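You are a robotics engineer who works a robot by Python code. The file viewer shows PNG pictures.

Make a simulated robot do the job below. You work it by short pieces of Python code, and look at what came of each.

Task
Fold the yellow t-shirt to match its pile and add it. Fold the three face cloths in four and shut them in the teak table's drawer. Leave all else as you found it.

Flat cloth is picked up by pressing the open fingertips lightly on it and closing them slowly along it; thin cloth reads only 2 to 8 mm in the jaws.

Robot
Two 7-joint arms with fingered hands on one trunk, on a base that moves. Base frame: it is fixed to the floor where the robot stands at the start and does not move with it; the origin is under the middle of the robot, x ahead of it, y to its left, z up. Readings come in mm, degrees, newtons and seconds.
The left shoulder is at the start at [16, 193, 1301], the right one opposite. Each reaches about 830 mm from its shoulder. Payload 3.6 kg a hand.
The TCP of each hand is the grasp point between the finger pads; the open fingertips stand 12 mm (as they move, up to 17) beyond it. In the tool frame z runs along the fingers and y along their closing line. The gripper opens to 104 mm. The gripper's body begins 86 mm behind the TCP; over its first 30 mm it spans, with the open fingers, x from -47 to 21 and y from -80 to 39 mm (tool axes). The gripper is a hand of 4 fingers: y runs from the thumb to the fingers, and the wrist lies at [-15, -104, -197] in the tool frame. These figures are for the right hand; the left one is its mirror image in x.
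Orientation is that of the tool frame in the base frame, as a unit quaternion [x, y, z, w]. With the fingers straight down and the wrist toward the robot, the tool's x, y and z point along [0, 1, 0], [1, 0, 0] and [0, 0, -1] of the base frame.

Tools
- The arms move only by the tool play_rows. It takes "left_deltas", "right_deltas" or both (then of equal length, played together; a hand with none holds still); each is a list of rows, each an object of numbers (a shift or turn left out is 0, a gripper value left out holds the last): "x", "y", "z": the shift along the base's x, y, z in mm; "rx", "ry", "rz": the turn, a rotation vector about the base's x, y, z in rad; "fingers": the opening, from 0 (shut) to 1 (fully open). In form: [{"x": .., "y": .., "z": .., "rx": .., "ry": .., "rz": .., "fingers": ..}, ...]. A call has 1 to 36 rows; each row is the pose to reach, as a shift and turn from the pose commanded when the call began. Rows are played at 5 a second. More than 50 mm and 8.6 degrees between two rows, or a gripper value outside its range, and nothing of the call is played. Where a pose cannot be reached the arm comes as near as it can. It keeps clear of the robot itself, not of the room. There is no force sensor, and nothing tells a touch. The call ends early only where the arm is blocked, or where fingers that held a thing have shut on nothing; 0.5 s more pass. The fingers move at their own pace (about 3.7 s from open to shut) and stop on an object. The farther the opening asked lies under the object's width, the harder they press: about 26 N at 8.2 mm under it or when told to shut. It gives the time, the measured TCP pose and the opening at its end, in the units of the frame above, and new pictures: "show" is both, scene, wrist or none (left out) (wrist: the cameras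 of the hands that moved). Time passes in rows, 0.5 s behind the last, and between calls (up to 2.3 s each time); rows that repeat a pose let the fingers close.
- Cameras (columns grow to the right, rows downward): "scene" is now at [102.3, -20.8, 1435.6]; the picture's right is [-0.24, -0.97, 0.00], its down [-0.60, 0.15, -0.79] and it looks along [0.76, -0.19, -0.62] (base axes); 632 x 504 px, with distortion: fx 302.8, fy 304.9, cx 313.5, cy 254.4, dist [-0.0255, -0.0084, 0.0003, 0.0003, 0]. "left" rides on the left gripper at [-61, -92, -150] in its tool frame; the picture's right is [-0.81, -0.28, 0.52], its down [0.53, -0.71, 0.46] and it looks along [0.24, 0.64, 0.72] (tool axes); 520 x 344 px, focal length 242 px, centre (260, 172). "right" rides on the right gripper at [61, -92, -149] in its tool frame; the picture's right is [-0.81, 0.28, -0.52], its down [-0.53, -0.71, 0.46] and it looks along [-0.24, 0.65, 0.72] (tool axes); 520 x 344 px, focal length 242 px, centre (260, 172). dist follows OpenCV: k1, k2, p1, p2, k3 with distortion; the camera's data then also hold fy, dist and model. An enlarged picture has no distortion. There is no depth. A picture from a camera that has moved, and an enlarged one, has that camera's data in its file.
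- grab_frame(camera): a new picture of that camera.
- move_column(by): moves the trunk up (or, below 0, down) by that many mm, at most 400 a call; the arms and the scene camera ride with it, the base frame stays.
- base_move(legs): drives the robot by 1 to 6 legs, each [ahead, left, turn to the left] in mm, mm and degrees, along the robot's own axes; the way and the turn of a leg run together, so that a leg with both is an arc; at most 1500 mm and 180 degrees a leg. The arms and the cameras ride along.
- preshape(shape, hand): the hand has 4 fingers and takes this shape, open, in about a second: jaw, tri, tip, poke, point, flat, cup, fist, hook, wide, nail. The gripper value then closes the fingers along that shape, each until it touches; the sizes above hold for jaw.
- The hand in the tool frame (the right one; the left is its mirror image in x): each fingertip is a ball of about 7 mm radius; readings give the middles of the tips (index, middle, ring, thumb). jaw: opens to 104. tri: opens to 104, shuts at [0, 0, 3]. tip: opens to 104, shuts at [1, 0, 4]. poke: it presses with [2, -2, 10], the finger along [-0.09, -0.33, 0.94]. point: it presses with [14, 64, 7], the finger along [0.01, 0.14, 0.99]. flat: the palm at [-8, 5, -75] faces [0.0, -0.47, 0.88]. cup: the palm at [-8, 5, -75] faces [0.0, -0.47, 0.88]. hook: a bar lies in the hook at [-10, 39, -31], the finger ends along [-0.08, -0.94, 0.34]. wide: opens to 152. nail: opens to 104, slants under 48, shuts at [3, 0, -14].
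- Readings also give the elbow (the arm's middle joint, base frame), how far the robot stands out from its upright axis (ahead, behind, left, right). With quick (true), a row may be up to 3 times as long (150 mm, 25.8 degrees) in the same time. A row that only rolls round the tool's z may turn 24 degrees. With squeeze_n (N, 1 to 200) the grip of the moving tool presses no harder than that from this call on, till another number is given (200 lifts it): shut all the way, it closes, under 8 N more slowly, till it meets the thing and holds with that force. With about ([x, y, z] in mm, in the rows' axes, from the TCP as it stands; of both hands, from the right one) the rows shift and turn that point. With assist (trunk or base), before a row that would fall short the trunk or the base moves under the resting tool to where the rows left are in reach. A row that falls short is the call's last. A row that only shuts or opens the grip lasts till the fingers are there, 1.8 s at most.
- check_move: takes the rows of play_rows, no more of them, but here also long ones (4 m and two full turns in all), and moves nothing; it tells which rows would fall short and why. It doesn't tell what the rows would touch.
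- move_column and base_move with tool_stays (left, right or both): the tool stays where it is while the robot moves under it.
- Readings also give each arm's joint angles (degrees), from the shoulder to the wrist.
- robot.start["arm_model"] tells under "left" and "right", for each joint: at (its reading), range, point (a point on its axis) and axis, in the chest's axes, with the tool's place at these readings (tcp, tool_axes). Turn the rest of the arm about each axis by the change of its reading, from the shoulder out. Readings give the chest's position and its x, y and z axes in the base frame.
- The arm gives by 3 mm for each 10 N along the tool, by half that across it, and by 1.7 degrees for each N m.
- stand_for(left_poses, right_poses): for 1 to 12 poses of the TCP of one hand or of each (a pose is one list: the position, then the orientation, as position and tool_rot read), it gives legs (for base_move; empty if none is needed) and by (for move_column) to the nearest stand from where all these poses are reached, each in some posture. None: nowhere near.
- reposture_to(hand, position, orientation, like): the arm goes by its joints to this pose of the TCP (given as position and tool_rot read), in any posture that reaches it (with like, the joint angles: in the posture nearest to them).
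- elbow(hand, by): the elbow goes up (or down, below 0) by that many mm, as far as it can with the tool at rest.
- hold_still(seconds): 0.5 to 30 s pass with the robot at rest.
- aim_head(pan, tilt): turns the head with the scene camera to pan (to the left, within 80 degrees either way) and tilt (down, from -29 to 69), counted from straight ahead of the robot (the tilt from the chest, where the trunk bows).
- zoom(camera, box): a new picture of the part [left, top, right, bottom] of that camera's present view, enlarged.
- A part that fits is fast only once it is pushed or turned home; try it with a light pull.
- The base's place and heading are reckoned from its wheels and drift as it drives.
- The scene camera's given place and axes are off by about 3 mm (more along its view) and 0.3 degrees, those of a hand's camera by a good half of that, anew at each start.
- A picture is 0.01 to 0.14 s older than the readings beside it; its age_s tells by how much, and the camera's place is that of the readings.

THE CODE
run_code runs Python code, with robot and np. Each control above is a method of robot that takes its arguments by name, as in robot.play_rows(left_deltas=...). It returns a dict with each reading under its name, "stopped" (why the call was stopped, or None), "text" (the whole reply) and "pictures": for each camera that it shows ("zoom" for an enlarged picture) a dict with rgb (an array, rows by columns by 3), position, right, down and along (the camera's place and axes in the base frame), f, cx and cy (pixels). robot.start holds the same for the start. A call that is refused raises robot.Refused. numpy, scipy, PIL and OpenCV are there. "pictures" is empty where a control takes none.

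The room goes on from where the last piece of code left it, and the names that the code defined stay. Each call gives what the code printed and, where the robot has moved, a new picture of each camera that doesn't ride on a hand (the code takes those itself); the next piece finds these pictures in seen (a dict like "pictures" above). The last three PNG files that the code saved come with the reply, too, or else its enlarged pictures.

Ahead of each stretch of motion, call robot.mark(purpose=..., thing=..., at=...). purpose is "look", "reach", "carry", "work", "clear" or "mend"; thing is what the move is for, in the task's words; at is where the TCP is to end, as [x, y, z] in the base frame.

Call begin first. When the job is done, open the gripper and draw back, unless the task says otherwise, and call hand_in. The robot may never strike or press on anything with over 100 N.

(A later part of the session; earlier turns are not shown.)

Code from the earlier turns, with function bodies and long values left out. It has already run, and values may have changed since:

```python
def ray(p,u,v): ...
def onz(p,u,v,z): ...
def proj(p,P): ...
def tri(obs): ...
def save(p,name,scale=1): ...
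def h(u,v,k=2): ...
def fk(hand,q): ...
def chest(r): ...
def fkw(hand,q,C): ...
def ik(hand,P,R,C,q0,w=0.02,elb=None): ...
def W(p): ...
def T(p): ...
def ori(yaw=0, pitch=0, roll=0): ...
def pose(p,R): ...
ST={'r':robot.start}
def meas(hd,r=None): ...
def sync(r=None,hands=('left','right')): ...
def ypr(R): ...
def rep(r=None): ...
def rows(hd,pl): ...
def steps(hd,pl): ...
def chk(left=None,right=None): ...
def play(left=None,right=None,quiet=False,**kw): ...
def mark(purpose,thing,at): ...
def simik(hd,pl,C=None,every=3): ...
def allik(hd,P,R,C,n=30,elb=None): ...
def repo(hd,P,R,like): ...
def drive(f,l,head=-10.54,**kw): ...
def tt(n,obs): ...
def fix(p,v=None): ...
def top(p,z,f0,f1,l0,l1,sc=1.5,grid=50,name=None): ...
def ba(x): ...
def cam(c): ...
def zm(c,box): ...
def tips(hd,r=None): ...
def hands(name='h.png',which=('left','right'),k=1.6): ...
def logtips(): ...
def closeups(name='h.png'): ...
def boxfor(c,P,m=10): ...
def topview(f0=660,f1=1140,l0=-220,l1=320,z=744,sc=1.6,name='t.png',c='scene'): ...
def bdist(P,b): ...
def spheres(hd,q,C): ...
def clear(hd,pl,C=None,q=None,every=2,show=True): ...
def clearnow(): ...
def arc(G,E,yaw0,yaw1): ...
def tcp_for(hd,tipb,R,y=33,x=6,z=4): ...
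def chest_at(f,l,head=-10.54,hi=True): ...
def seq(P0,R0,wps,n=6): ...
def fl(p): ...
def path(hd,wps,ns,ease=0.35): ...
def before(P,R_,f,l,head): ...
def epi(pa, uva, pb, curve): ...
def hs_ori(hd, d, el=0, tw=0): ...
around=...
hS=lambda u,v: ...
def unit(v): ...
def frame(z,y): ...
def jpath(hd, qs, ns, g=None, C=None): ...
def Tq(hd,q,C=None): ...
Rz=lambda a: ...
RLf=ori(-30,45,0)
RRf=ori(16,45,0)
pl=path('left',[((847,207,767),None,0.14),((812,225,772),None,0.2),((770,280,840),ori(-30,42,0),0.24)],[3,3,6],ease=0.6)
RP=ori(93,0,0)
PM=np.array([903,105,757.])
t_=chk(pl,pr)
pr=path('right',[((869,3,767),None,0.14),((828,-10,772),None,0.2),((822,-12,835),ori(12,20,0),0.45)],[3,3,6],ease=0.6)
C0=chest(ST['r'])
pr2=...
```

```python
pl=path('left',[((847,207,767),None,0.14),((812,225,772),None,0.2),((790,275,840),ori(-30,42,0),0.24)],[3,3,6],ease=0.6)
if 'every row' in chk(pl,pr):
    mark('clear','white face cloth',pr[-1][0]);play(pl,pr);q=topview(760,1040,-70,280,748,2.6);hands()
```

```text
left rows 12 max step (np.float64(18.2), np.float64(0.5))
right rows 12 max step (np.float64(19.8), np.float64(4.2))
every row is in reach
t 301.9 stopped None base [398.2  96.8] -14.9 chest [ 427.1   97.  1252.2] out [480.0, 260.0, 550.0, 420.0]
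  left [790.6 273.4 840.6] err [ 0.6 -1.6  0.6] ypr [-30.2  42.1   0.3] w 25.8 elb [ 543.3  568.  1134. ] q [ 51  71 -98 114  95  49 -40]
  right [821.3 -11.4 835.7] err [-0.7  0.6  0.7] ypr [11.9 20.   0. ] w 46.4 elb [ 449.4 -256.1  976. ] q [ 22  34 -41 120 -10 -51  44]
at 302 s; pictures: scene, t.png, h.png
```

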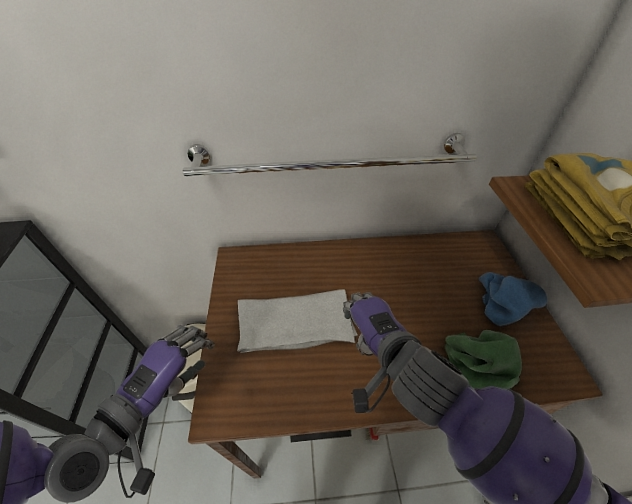

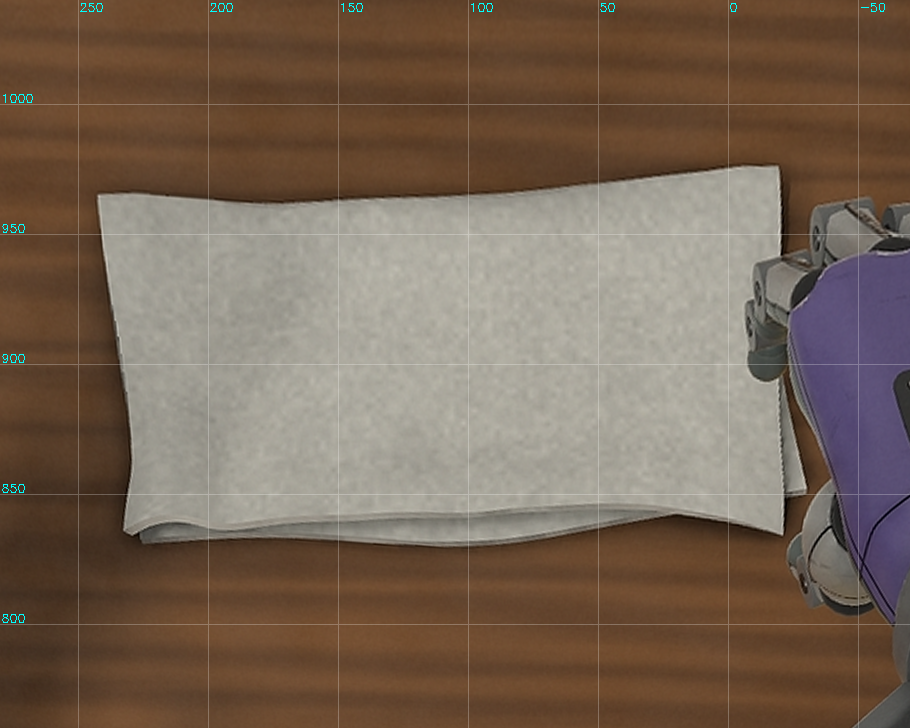

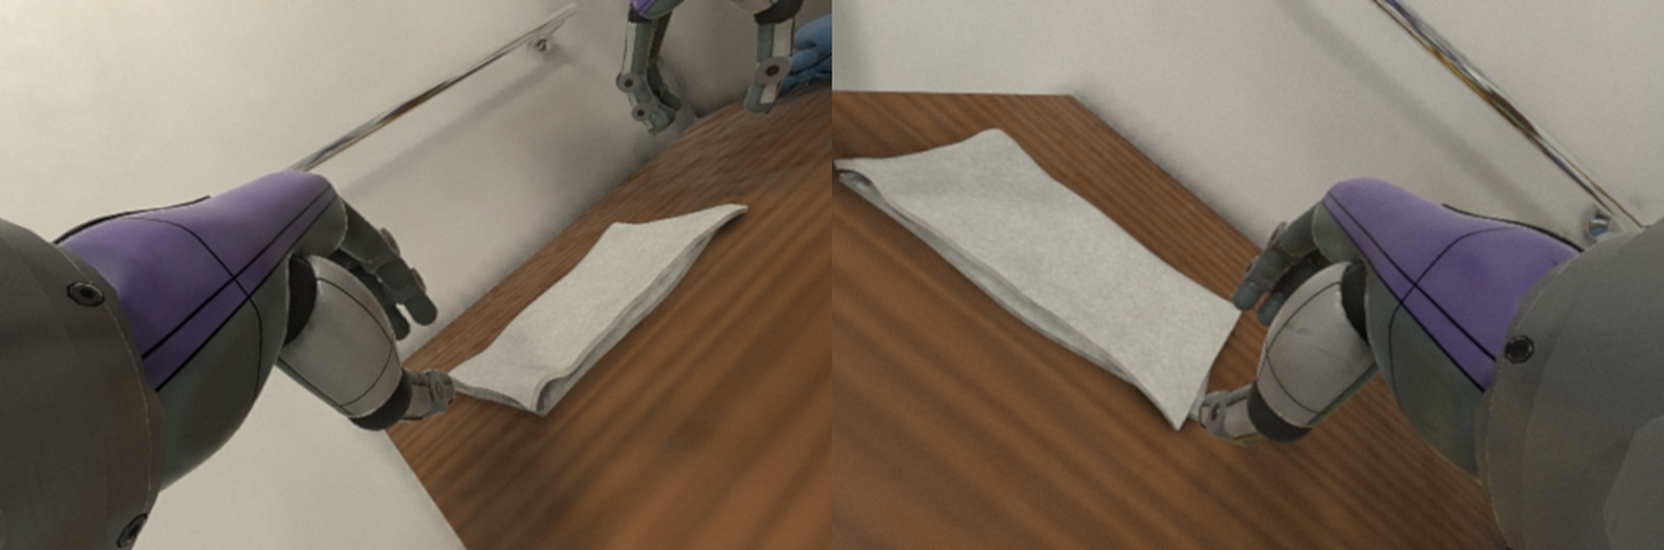

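```python
RP=ori(92,1,0);PM=np.array([899,106.5,755.])
pr=path('right',[((865,55,818),ori(52,5,0),0.55),(PM+[0,0,14],RP,0.56)],[6,7],ease=0.6)
if 'every row' in chk(None,pr):
    mark('reach','white face cloth',PM);play(None,pr);print(tips('right').round(1));hands()
```

```text
right rows 13 max step (np.float64(16.4), np.float64(7.1))
every row is in reach
t 304.9 stopped None base [398.2  96.8] -14.9 chest [ 427.1   97.2 1252.2] out [580.0, 260.0, 550.0, 290.0]
  left [790.7 273.9 841.2] err [ 0.7 -1.1  1.2] ypr [-30.2  42.1   0.3] w 25.8 elb [ 543.1  568.9 1134. ] q [ 51  71 -98 114  95  49 -40]
  right [898.  107.4 769.3] err [-1.   0.9  0.3] ypr [92.   1.3  0.1] w 55.9 elb [ 679.3 -136.  1058. ] q [ 71   9 -70  50  90 -58 -73]
[[891.1 143.5 766.1]
 [908.7 143.9 765.8]
 [925.5 143.5 769.7]
 [899.3  71.1 765.8]]
at 305 s; pictures: scene, h.png
```

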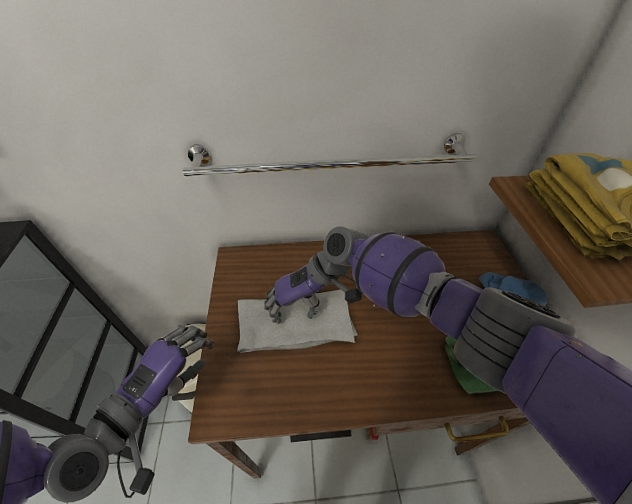

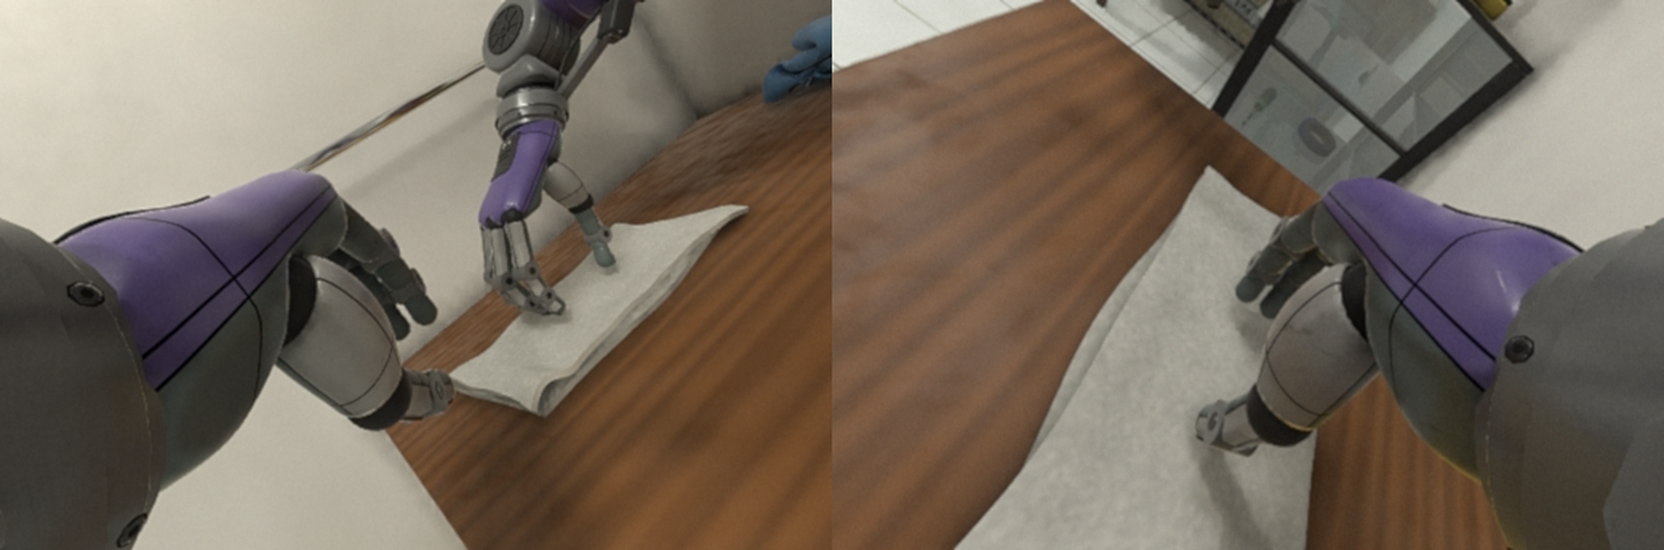

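```python
PM=np.array([899.5,106,754.3]);RP=ori(92,1.5,0)
pr=path('right',[(PM,RP,0.56),(PM,RP,0.0)],[2,11],ease=0.0)
pr=[(PM if i>=1 else p_,R_,g) for i,(p_,R_,g) in enumerate(pr)]
mark('work','white face cloth',PM);play(None,pr);print(tips('right').round(1))
save(around('left',PM,110),'h.png',2);save(around('scene',PM,150),'s.png',1.5)
```

```text
t 308.6 stopped None base [398.2  96.8] -14.9 chest [ 426.7   97.1 1252.3] out [580.0, 260.0, 550.0, 280.0]
  left [790.6 273.7 841.3] err [ 0.6 -1.3  1.3] ypr [-30.2  42.1   0.3] w 25.8 elb [ 543.1  568.9 1134. ] q [ 51  71 -98 114  95  49 -40]
  right [900.  107.4 757.4] err [0.5 1.4 3.1] ypr [91.8  1.7 -0.2] w 9.9 elb [ 677.7 -127.2 1054. ] q [ 71   7 -69  45  91 -58 -77]
[[892.3 120.4 754.4]
 [911.9 120.3 754.4]
 [927.3 117.4 756.5]
 [899.7  99.4 757. ]]
at 309 s; pictures: scene, h.png, s.png
```

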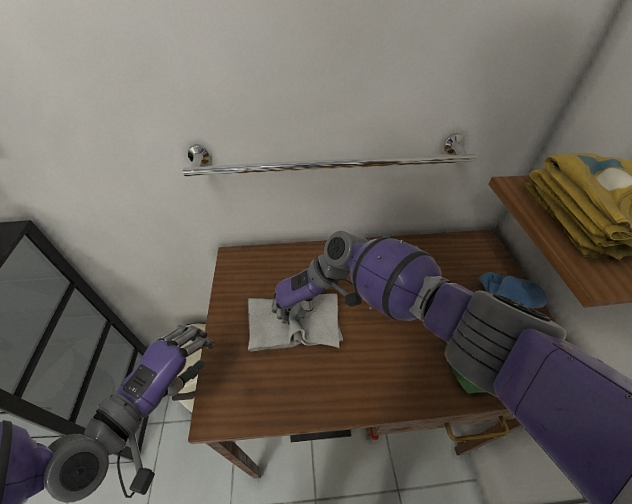

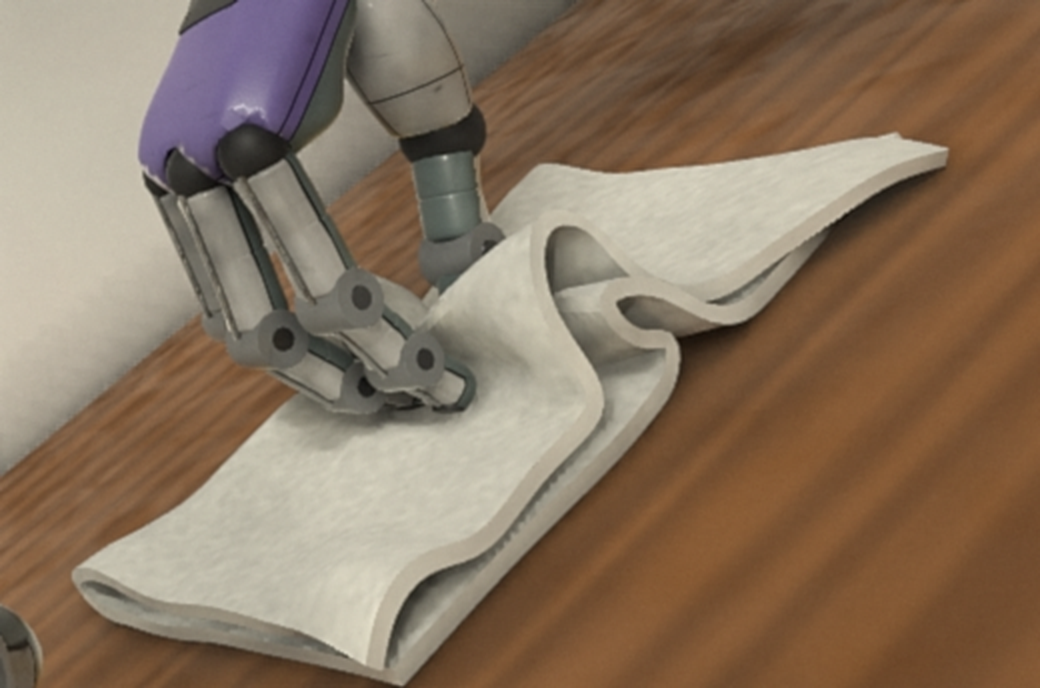

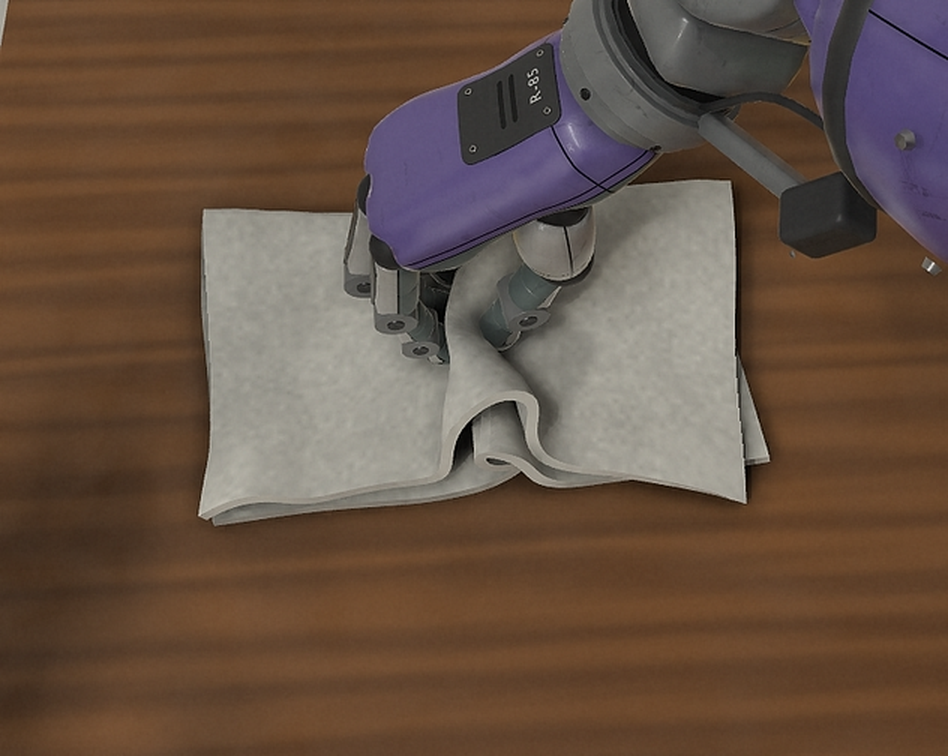

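```python
pr=path('right',[((899,108,868),ori(90,1,0),0),((860,20,885),ori(52,3,0),0),((795,-122,880),ori(4,6,0),0)],[7,6,8],ease=0.7)
t_=chk(None,pr);clear('right',pr)
if 'every row' in t_:
    mark('work','white face cloth',pr[6][0]);play(None,pr[:7]);hands();save(around('scene',(899,108,820),110),'s.png',1.3)
```

```text
right rows 21 max step (np.float64(23.9), np.float64(6.3))
every row is in reach
right ikerr 0.0 q [ 35  59 -44 131  16 -63  56] elb [ 476. -358. 1079.] {'shelf': (17, 'elbow', 10), 'table': (47, 'knuckle', 0)}
t 311.0 stopped None base [398.2  96.8] -14.9 chest [ 427.    96.9 1252.3] out [580.0, 260.0, 550.0, 340.0]
  left [790.7 273.6 841.3] err [ 0.7 -1.4  1.3] ypr [-30.2  42.1   0.3] w 25.8 elb [ 543.1  568.9 1134. ] q [ 51  71 -98 114  95  49 -40]
  right [898.4 108.4 868.7] err [-0.6  0.4  0.7] ypr [89.9  1.   0.1] w 5.7 elb [ 689.9 -181.9 1091. ] q [ 78  17 -70  70  88 -62 -54]
at 312 s; pictures: scene, h.png, s.png
```

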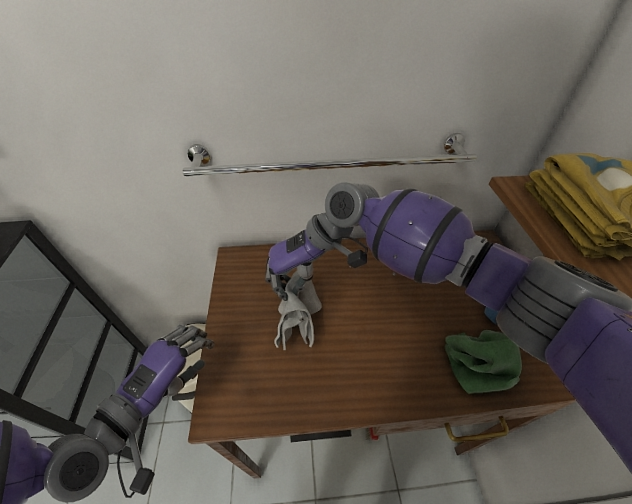

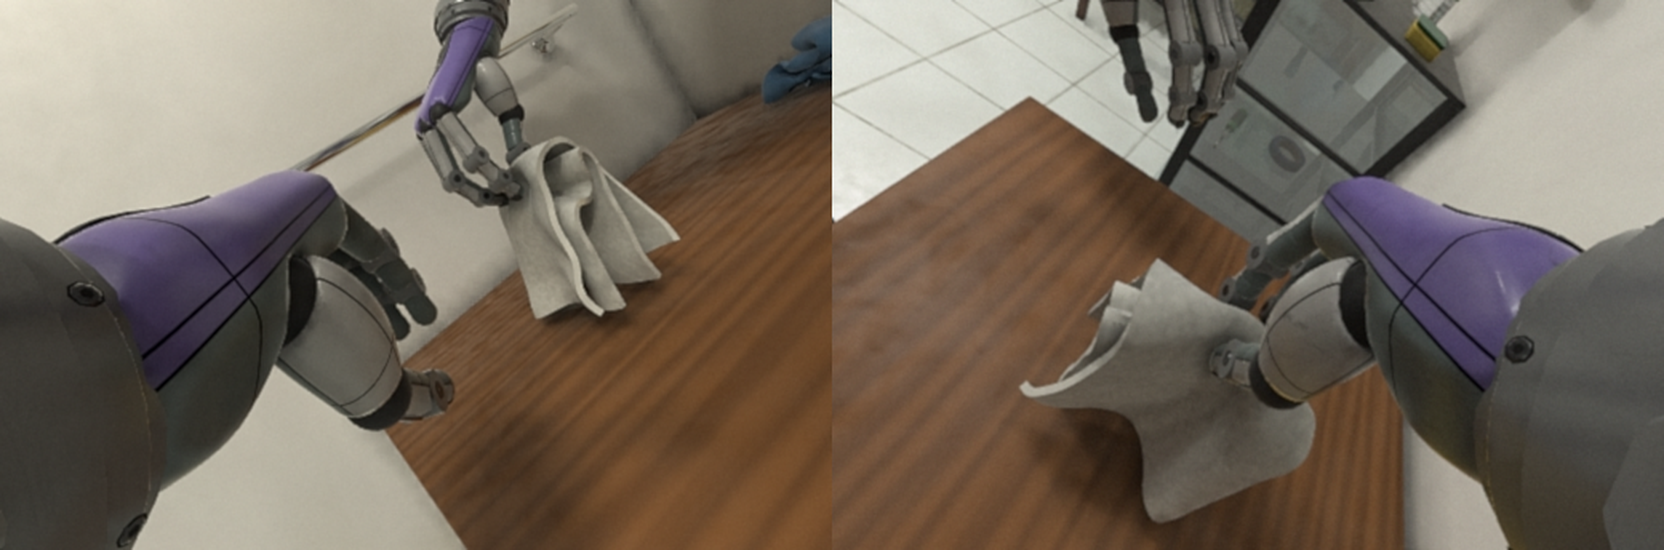

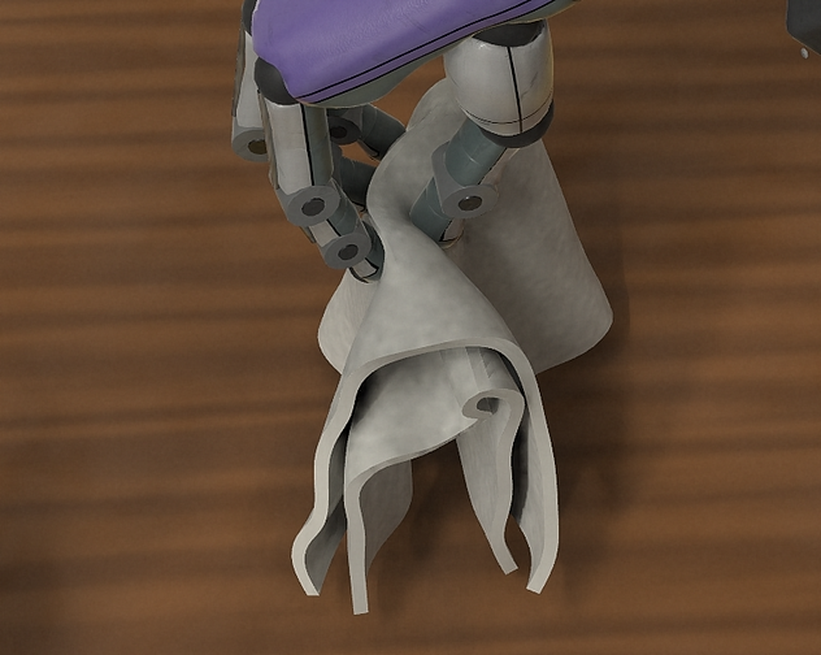

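```python
for w1,w2 in [(((875,105,872),ori(55,8,0)),((865,0,872),ori(15,15,0))),(((865,110,872),ori(50,12,0)),((865,10,872),ori(10,20,0))),(((880,110,872),ori(48,10,0)),((870,30,872),ori(8,20,0)))]:
    pr=path('right',[(*w1,0),(*w2,0),((868,-110,866),ori(4,20,0),0),((825,-125,840),ori(4,26,0),0),((755,-125,800),ori(4,38,0),0),((682,-125,766),ori(4,48,0),0)],[6,6,5,4,5,6],ease=0.7)
    t_=chk(None,pr);clear('right',pr,every=1)
```

```text
right rows 32 max step (np.float64(26.9), np.float64(6.8))
every row is in reach
right ikerr 0.0 q [-20  -7  16 100 -46  37  43] elb [255. -55. 990.] {'shelf': (16, 'elbow', 3), 'table': (57, 'knuckle', 31)}
right rows 32 max step (np.float64(29.3), np.float64(6.9))
every row is in reach
right ikerr 0.0 q [-21  -3  13 100 -39  34  38] elb [249. -73. 992.] {'shelf': (16, 'elbow', 2), 'table': (57, 'knuckle', 31)}
right rows 32 max step (np.float64(35.5), np.float64(7.2))
every row is in reach
right ikerr 0.0 q [-20  -6  16 100 -44  36  42] elb [253. -59. 990.] {'shelf': (17, 'elbow', 2), 'table': (57, 'knuckle', 31)}
at 313 s; pictures: scene
```

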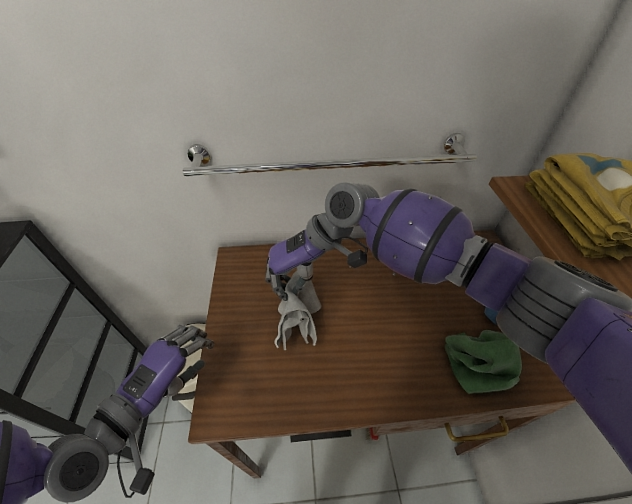

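```python
pr=path('right',[((875,90,872),ori(52,8,0),0),((870,-10,872),ori(16,16,0),0),((868,-112,864),ori(7,22,0),0),((825,-125,836),ori(6,30,0),0),((755,-125,795),ori(6,40,0),0),((684,-125,768),ori(6,48,0),0)],[6,6,5,4,5,6],ease=0.7)
if 'every row' in chk(None,pr):
    mark('work','white face cloth',pr[-1][0]);play(None,pr);hands();q=topview(620,900,-280,20,750,2.8)
```

```text
right rows 32 max step (np.float64(25.0), np.float64(6.4))
every row is in reach
t 320.2 stopped None base [398.2  96.8] -14.9 chest [ 426.9   97.  1252.5] out [420.0, 260.0, 550.0, 340.0]
  left [790.7 273.7 841.2] err [ 0.7 -1.3  1.2] ypr [-30.2  42.1   0.3] w 25.8 elb [ 543.1  568.9 1134. ] q [ 51  71 -98 114  95  49 -40]
  right [ 683.  -124.5  769.3] err [-1.   0.5  1.3] ypr [ 6.4 48.1 -0.5] w 1.1 elb [ 242.7 -156.2 1003. ] q [-22  14  -1 100  -2  28  10]
at 320 s; pictures: scene, h.png, t.png
```

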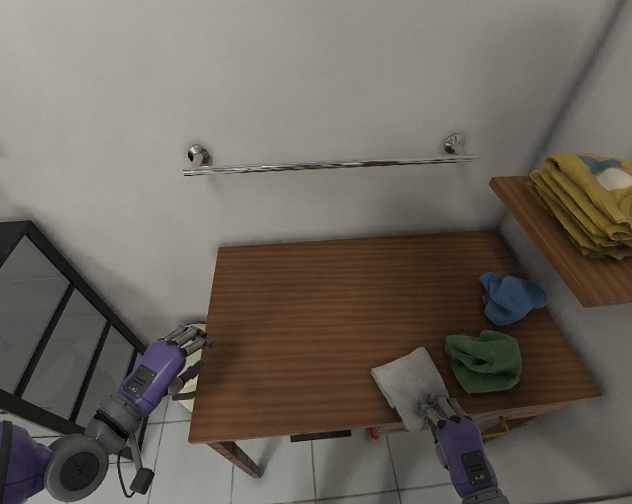

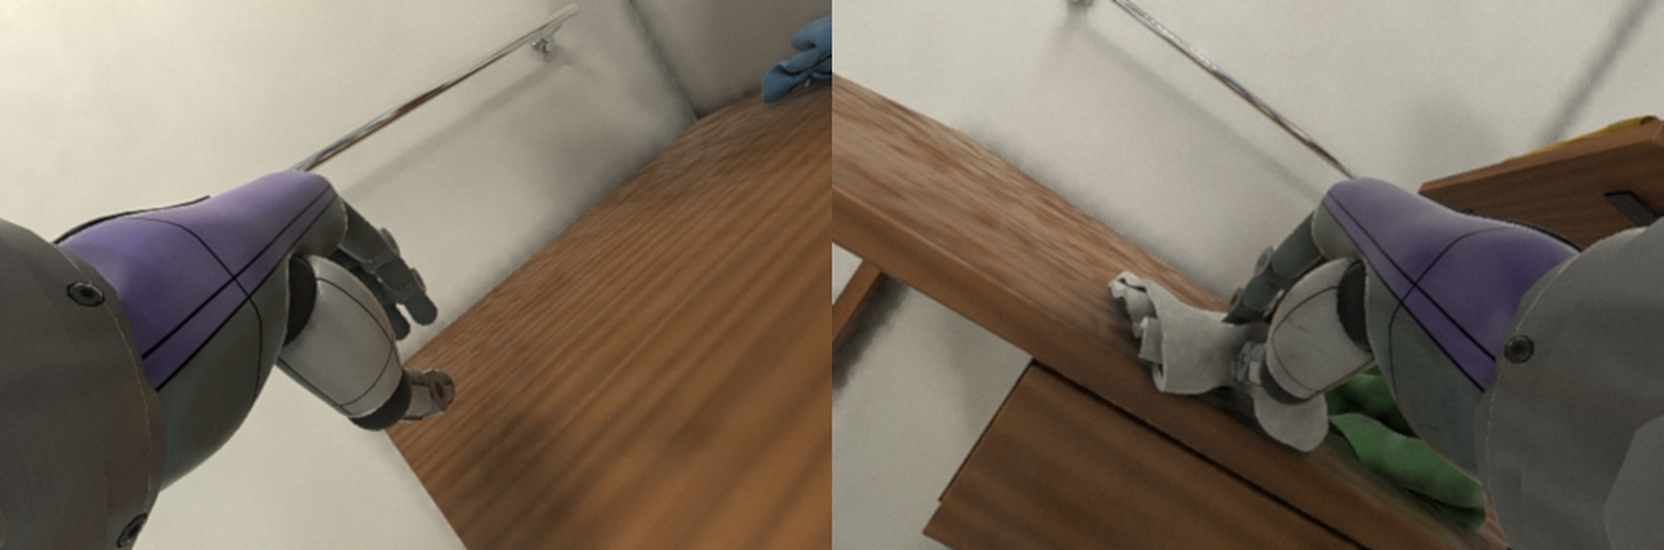

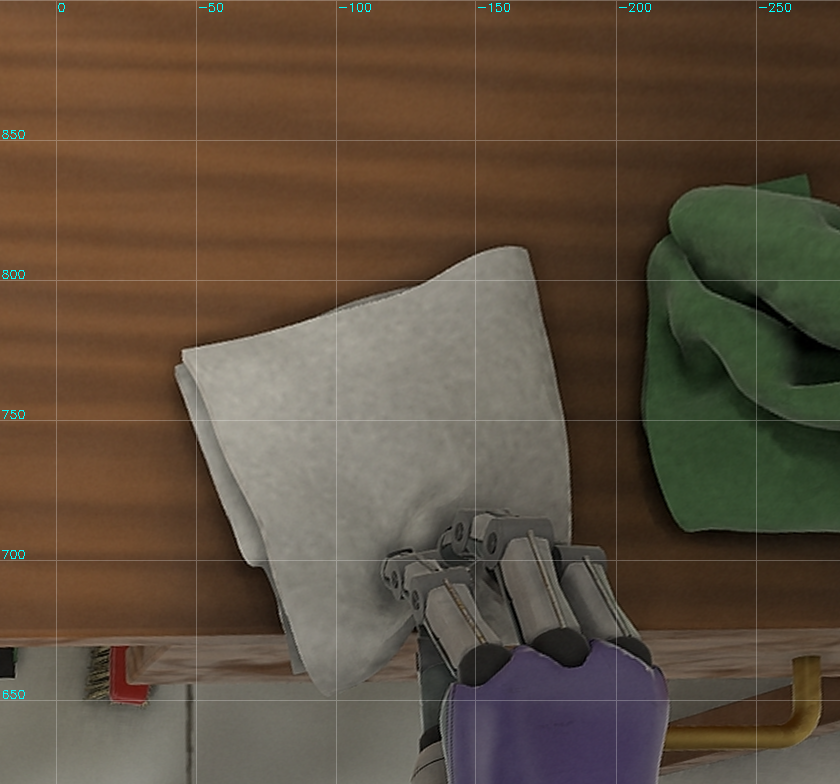

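```python
save(zm('right',[150,150,330,295]),'h.png',2.2);save(around('scene',(730,-115,752),95),'s.png',1.6)
```

```text
at 320 s; pictures: h.png, s.png
```

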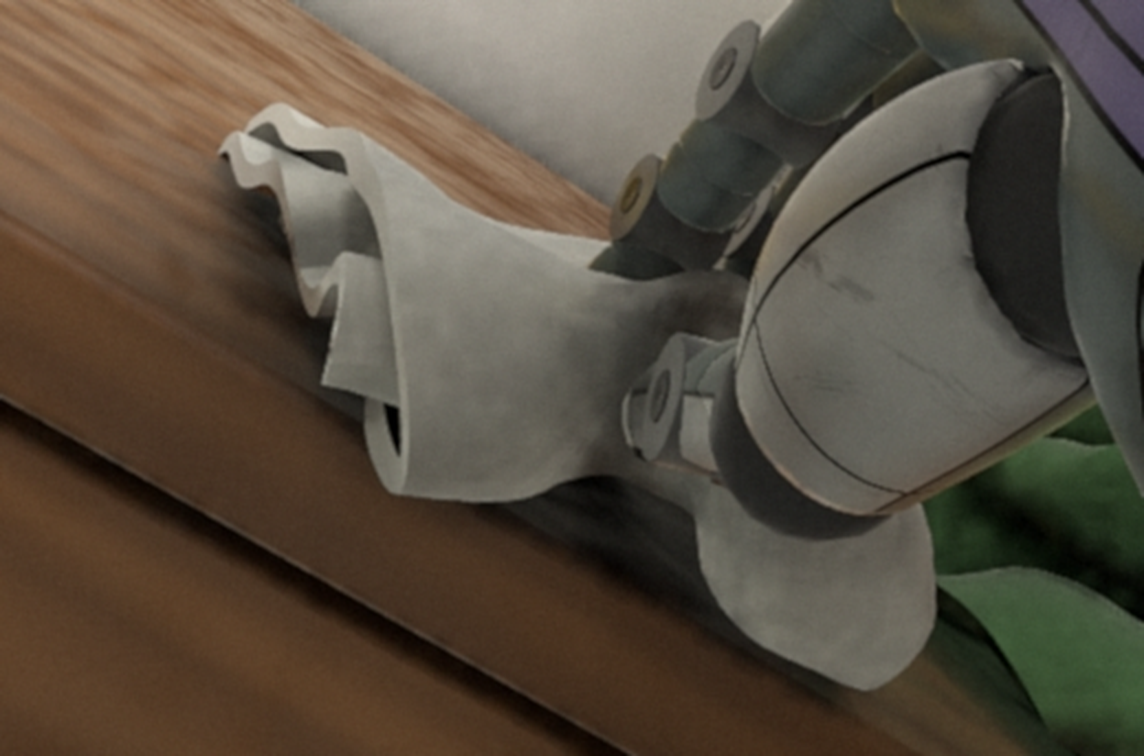

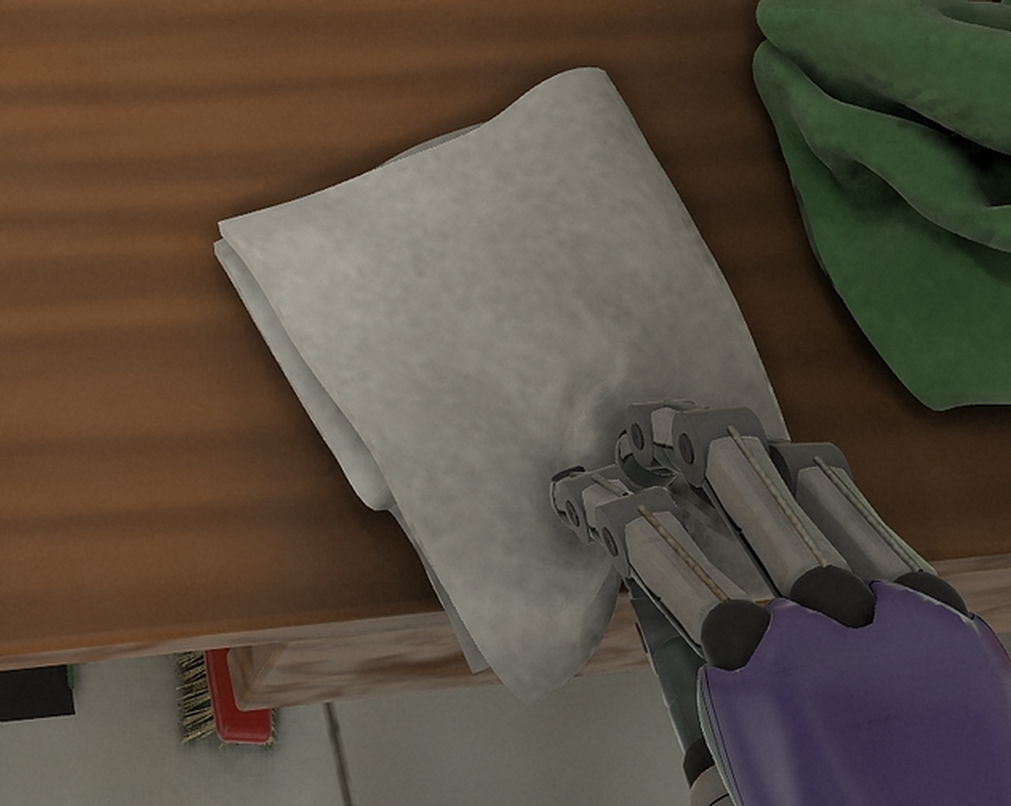

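```python
pr=path('right',[((677,-126,764),None,0.15),((668,-127,763),None,0.25),((630,-135,766),None,0.3),((640,-175,835),ori(5,32,0),0.45)],[3,2,3,5],ease=0.7)
t_=chk(None,pr);clear('right',pr)
if 'every row' in t_:
    mark('clear','white face cloth',pr[-1][0]);play(None,pr);r2=cam('right');save(r2,'h.png',2.4);s2=topview(620,900,-400,-20,755,2.8)
```

```text
right rows 13 max step (np.float64(21.8), np.float64(3.2))
every row is in reach
right ikerr 0.0 q [-40  25   9 127   5   1  17] elb [ 193. -216. 1081.] {'table': (56, 'knuckle', 2)}
t 323.3 stopped None base [398.2  96.8] -14.9 chest [ 427.    96.9 1252.5] out [420.0, 260.0, 550.0, 400.0]
  left [790.7 273.6 841.2] err [ 0.7 -1.4  1.2] ypr [-30.2  42.1   0.3] w 25.8 elb [ 543.1  568.9 1134. ] q [ 51  71 -98 114  95  49 -40]
  right [ 639.7 -174.5  835.4] err [-0.3  0.5  0.4] ypr [ 5. 32. -0.] w 45.6 elb [ 192.7 -215.4 1082. ] q [-40  25   9 128   5   1  17]
at 323 s; pictures: scene, h.png, t.png
```

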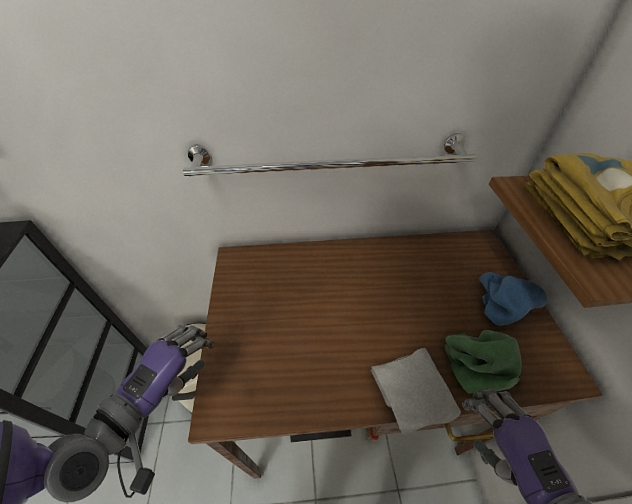

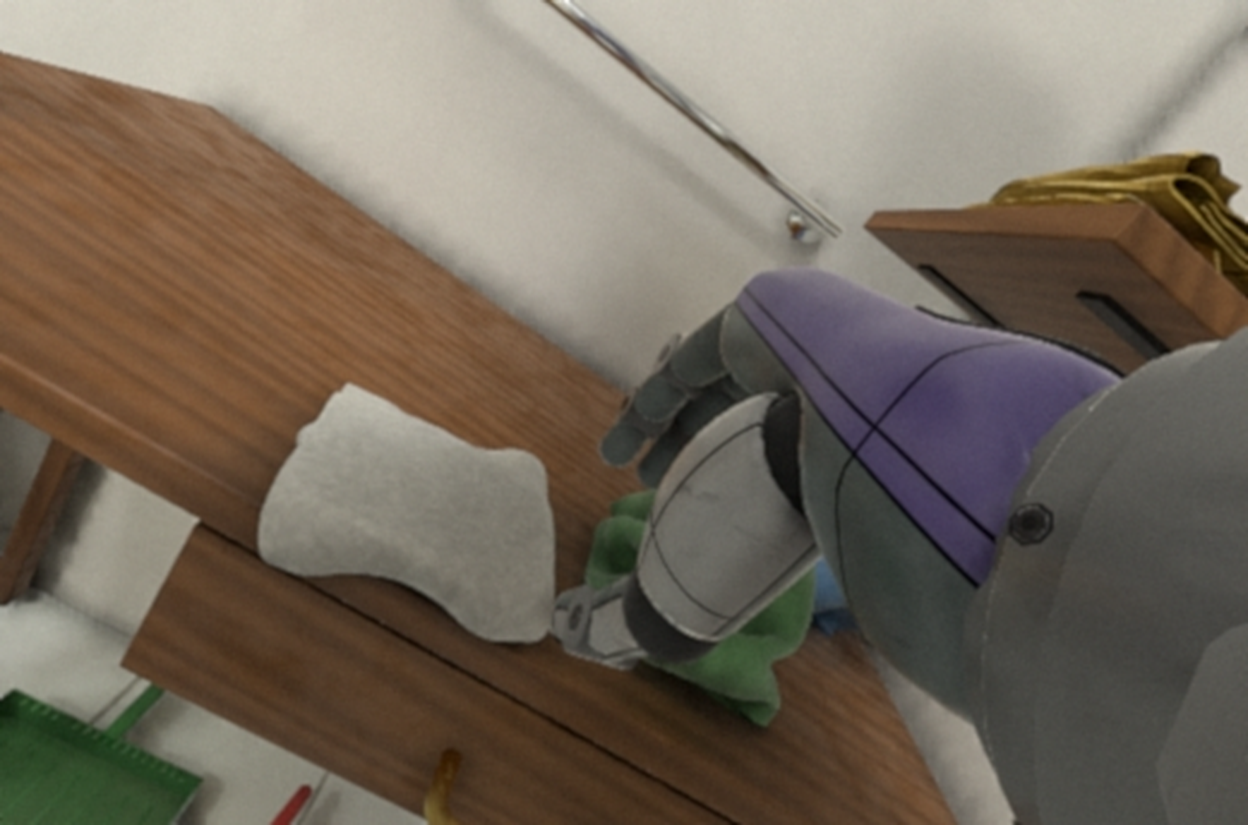

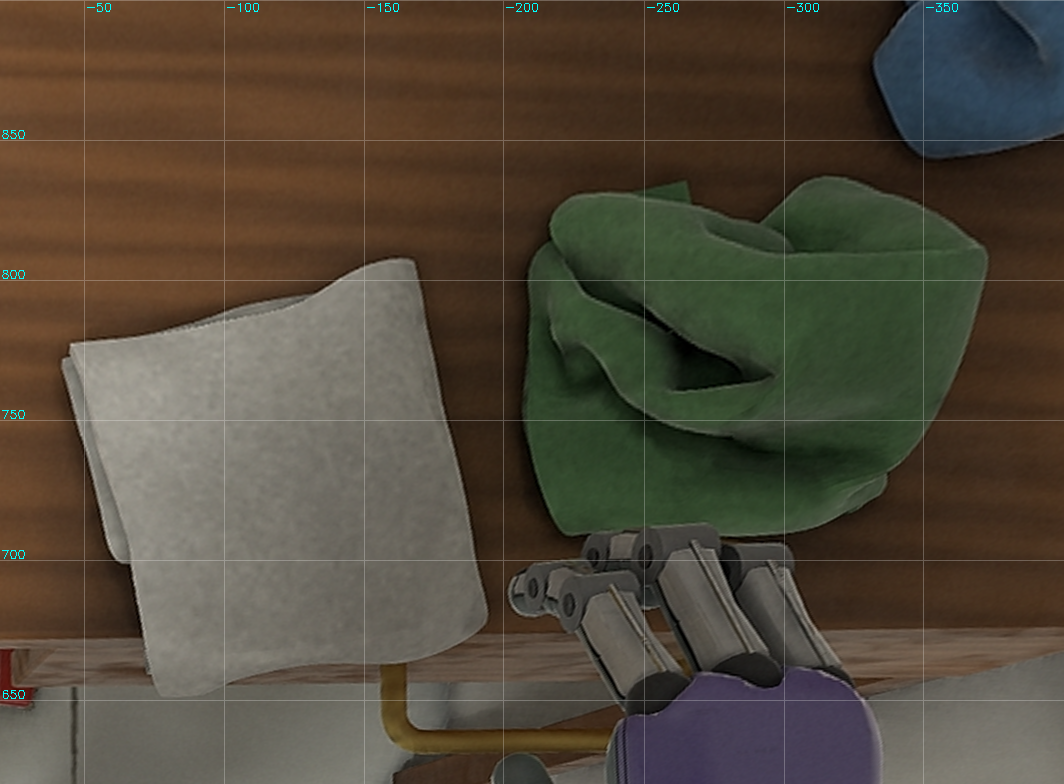

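```python
s2=around('scene',(770,-275,770),95);save(s2,'s.png',1.8)
try:
    l2=around('left',(770,-275,770),95);save(l2,'h.png',1.8)
except Exception as e: print(e)
```

```text
at 323 s; pictures: s.png, h.png
```

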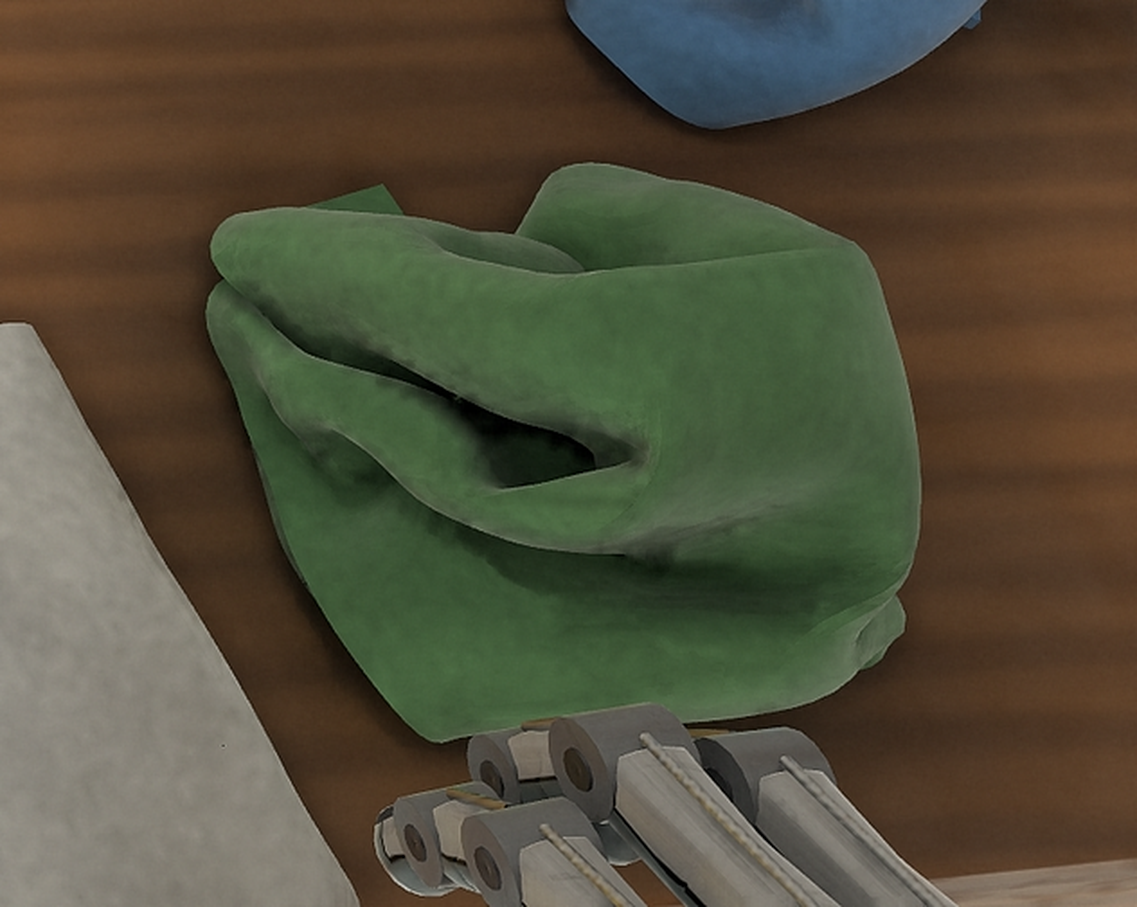

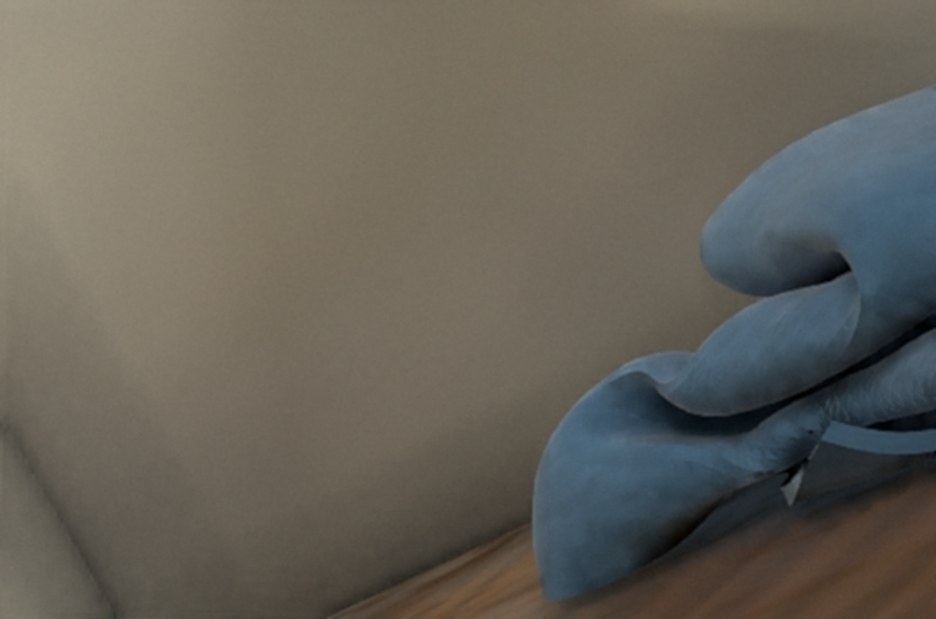

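```python
RG=ori(-10,12,0);PG=np.array([741,-260,770.])
pr=path('right',[((725,-250,822),ori(-8,16,0),0.46),(PG,RG,0.46)],[6,4],ease=0.6)
t_=chk(None,pr);clear('right',pr)
if 'every row' in t_:
    mark('reach','green face cloth',PG);play(None,pr);save(cam('right'),'h.png',2.2);save(around('scene',PG,100),'s.png',1.5)
```

```text
right rows 10 max step (np.float64(24.1), np.float64(3.4))
every row is in reach
right ikerr 0.0 q [ -9  32   5 113  12 -36  24] elb [ 314. -255. 1002.] {'table': (59, 'knuckle', 9)}
t 325.8 stopped None base [398.2  96.8] -14.9 chest [ 426.9   97.  1252.5] out [430.0, 260.0, 550.0, 430.0]
  left [790.7 273.7 841.3] err [ 0.7 -1.3  1.3] ypr [-30.2  42.1   0.3] w 25.8 elb [ 543.1  568.9 1134. ] q [ 51  71 -98 114  95  49 -40]
  right [ 741.2 -259.5  771.2] err [0.2 0.5 1.2] ypr [-9.9 12.4  0. ] w 47.1 elb [ 313.7 -253.9 1002. ] q [-10  32   5 114  12 -36  24]
at 326 s; pictures: scene, h.png, s.png
```

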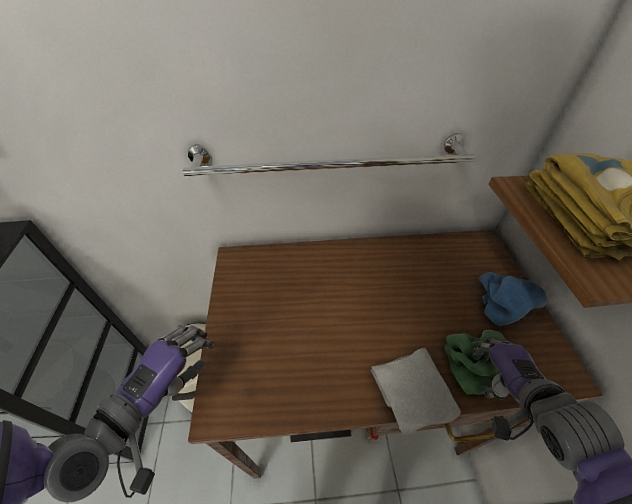

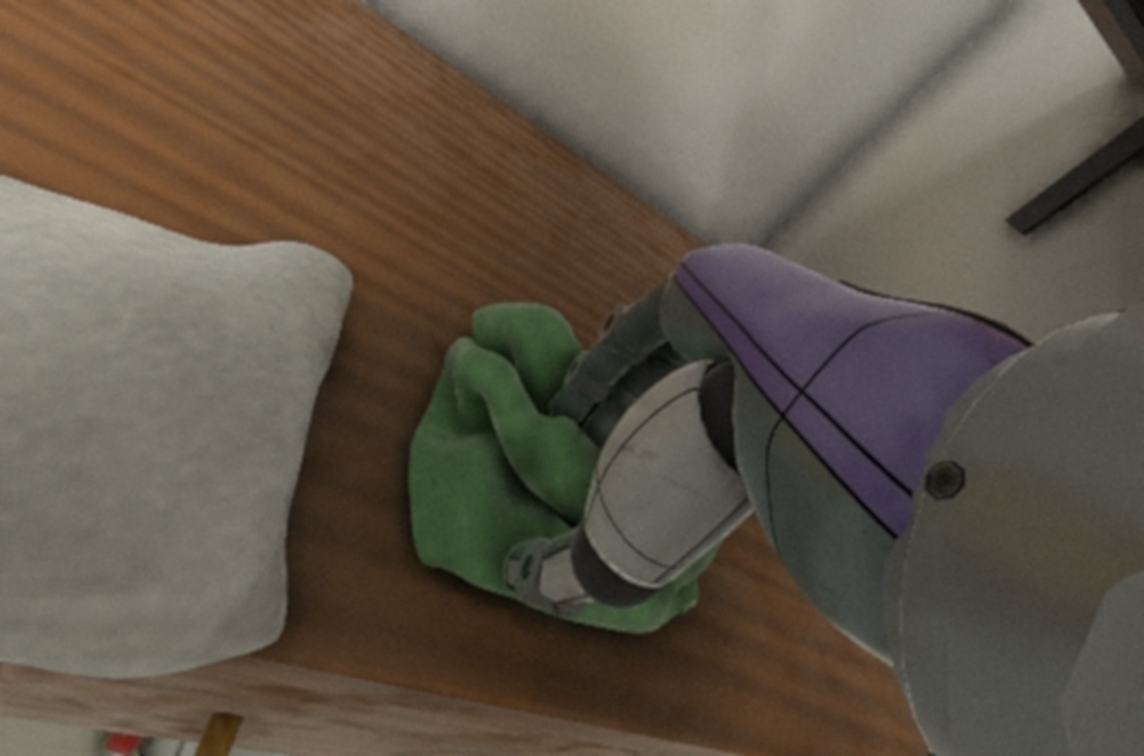

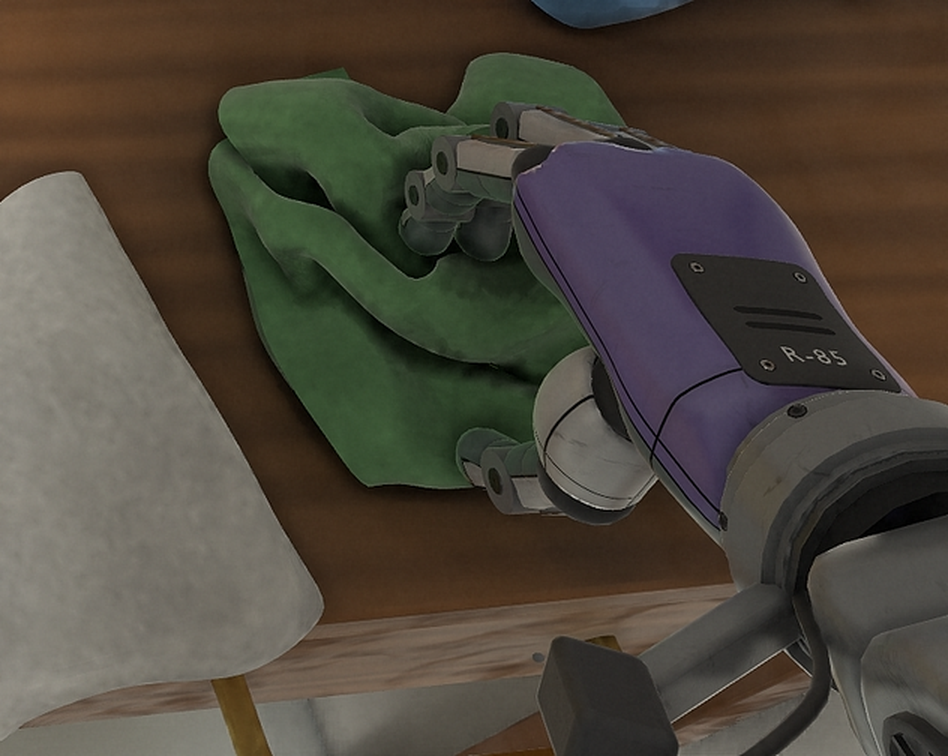

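```python
PG=np.array([743,-260,763.]);RG=ori(-10,8,0)
pr=path('right',[(PG,RG,0.38),(PG,RG,0.0)],[2,7],ease=0)
pr=[(PG if i>=1 else p_,R_,g) for i,(p_,R_,g) in enumerate(pr)]
mark('work','green face cloth',PG);play(None,pr);save(cam('right'),'h.png',2.2)
pr=path('right',[((752,-256,850),ori(-10,32,0),0),((840,-222,905),ori(-8,45,0),0),((885,-135,970),ori(2,48,0),0),((890,50,1060),ori(22,50,0),0)],[6,5,5,8],ease=0.6)
t_=chk(None,pr);clear('right',pr,every=1)
```

```text
t 329.0 stopped None base [398.2  96.8] -14.9 chest [ 426.7   97.3 1252.5] out [420.0, 260.0, 550.0, 440.0]
  left [790.5 273.8 841.2] err [ 0.5 -1.2  1.2] ypr [-30.2  42.1   0.3] w 25.8 elb [ 543.1  568.9 1134. ] q [ 51  71 -98 114  95  49 -40]
  right [ 743.8 -259.2  766.4] err [0.8 0.8 3.4] ypr [-9.7  8.5 -0. ] w 14.8 elb [ 326.7 -263.7 1002. ] q [ -7  34   3 113  15 -41  24]
right rows 24 max step (np.float64(30.8), np.float64(4.0))
every row is in reach
right ikerr 0.0 q [ 27  15 -25 131   5 -43  12] elb [ 486. -168.  946.] {'shelf': (34, 'hand', 9), 'table': (61, 'knuckle', 0)}
at 329 s; pictures: scene, h.png
```

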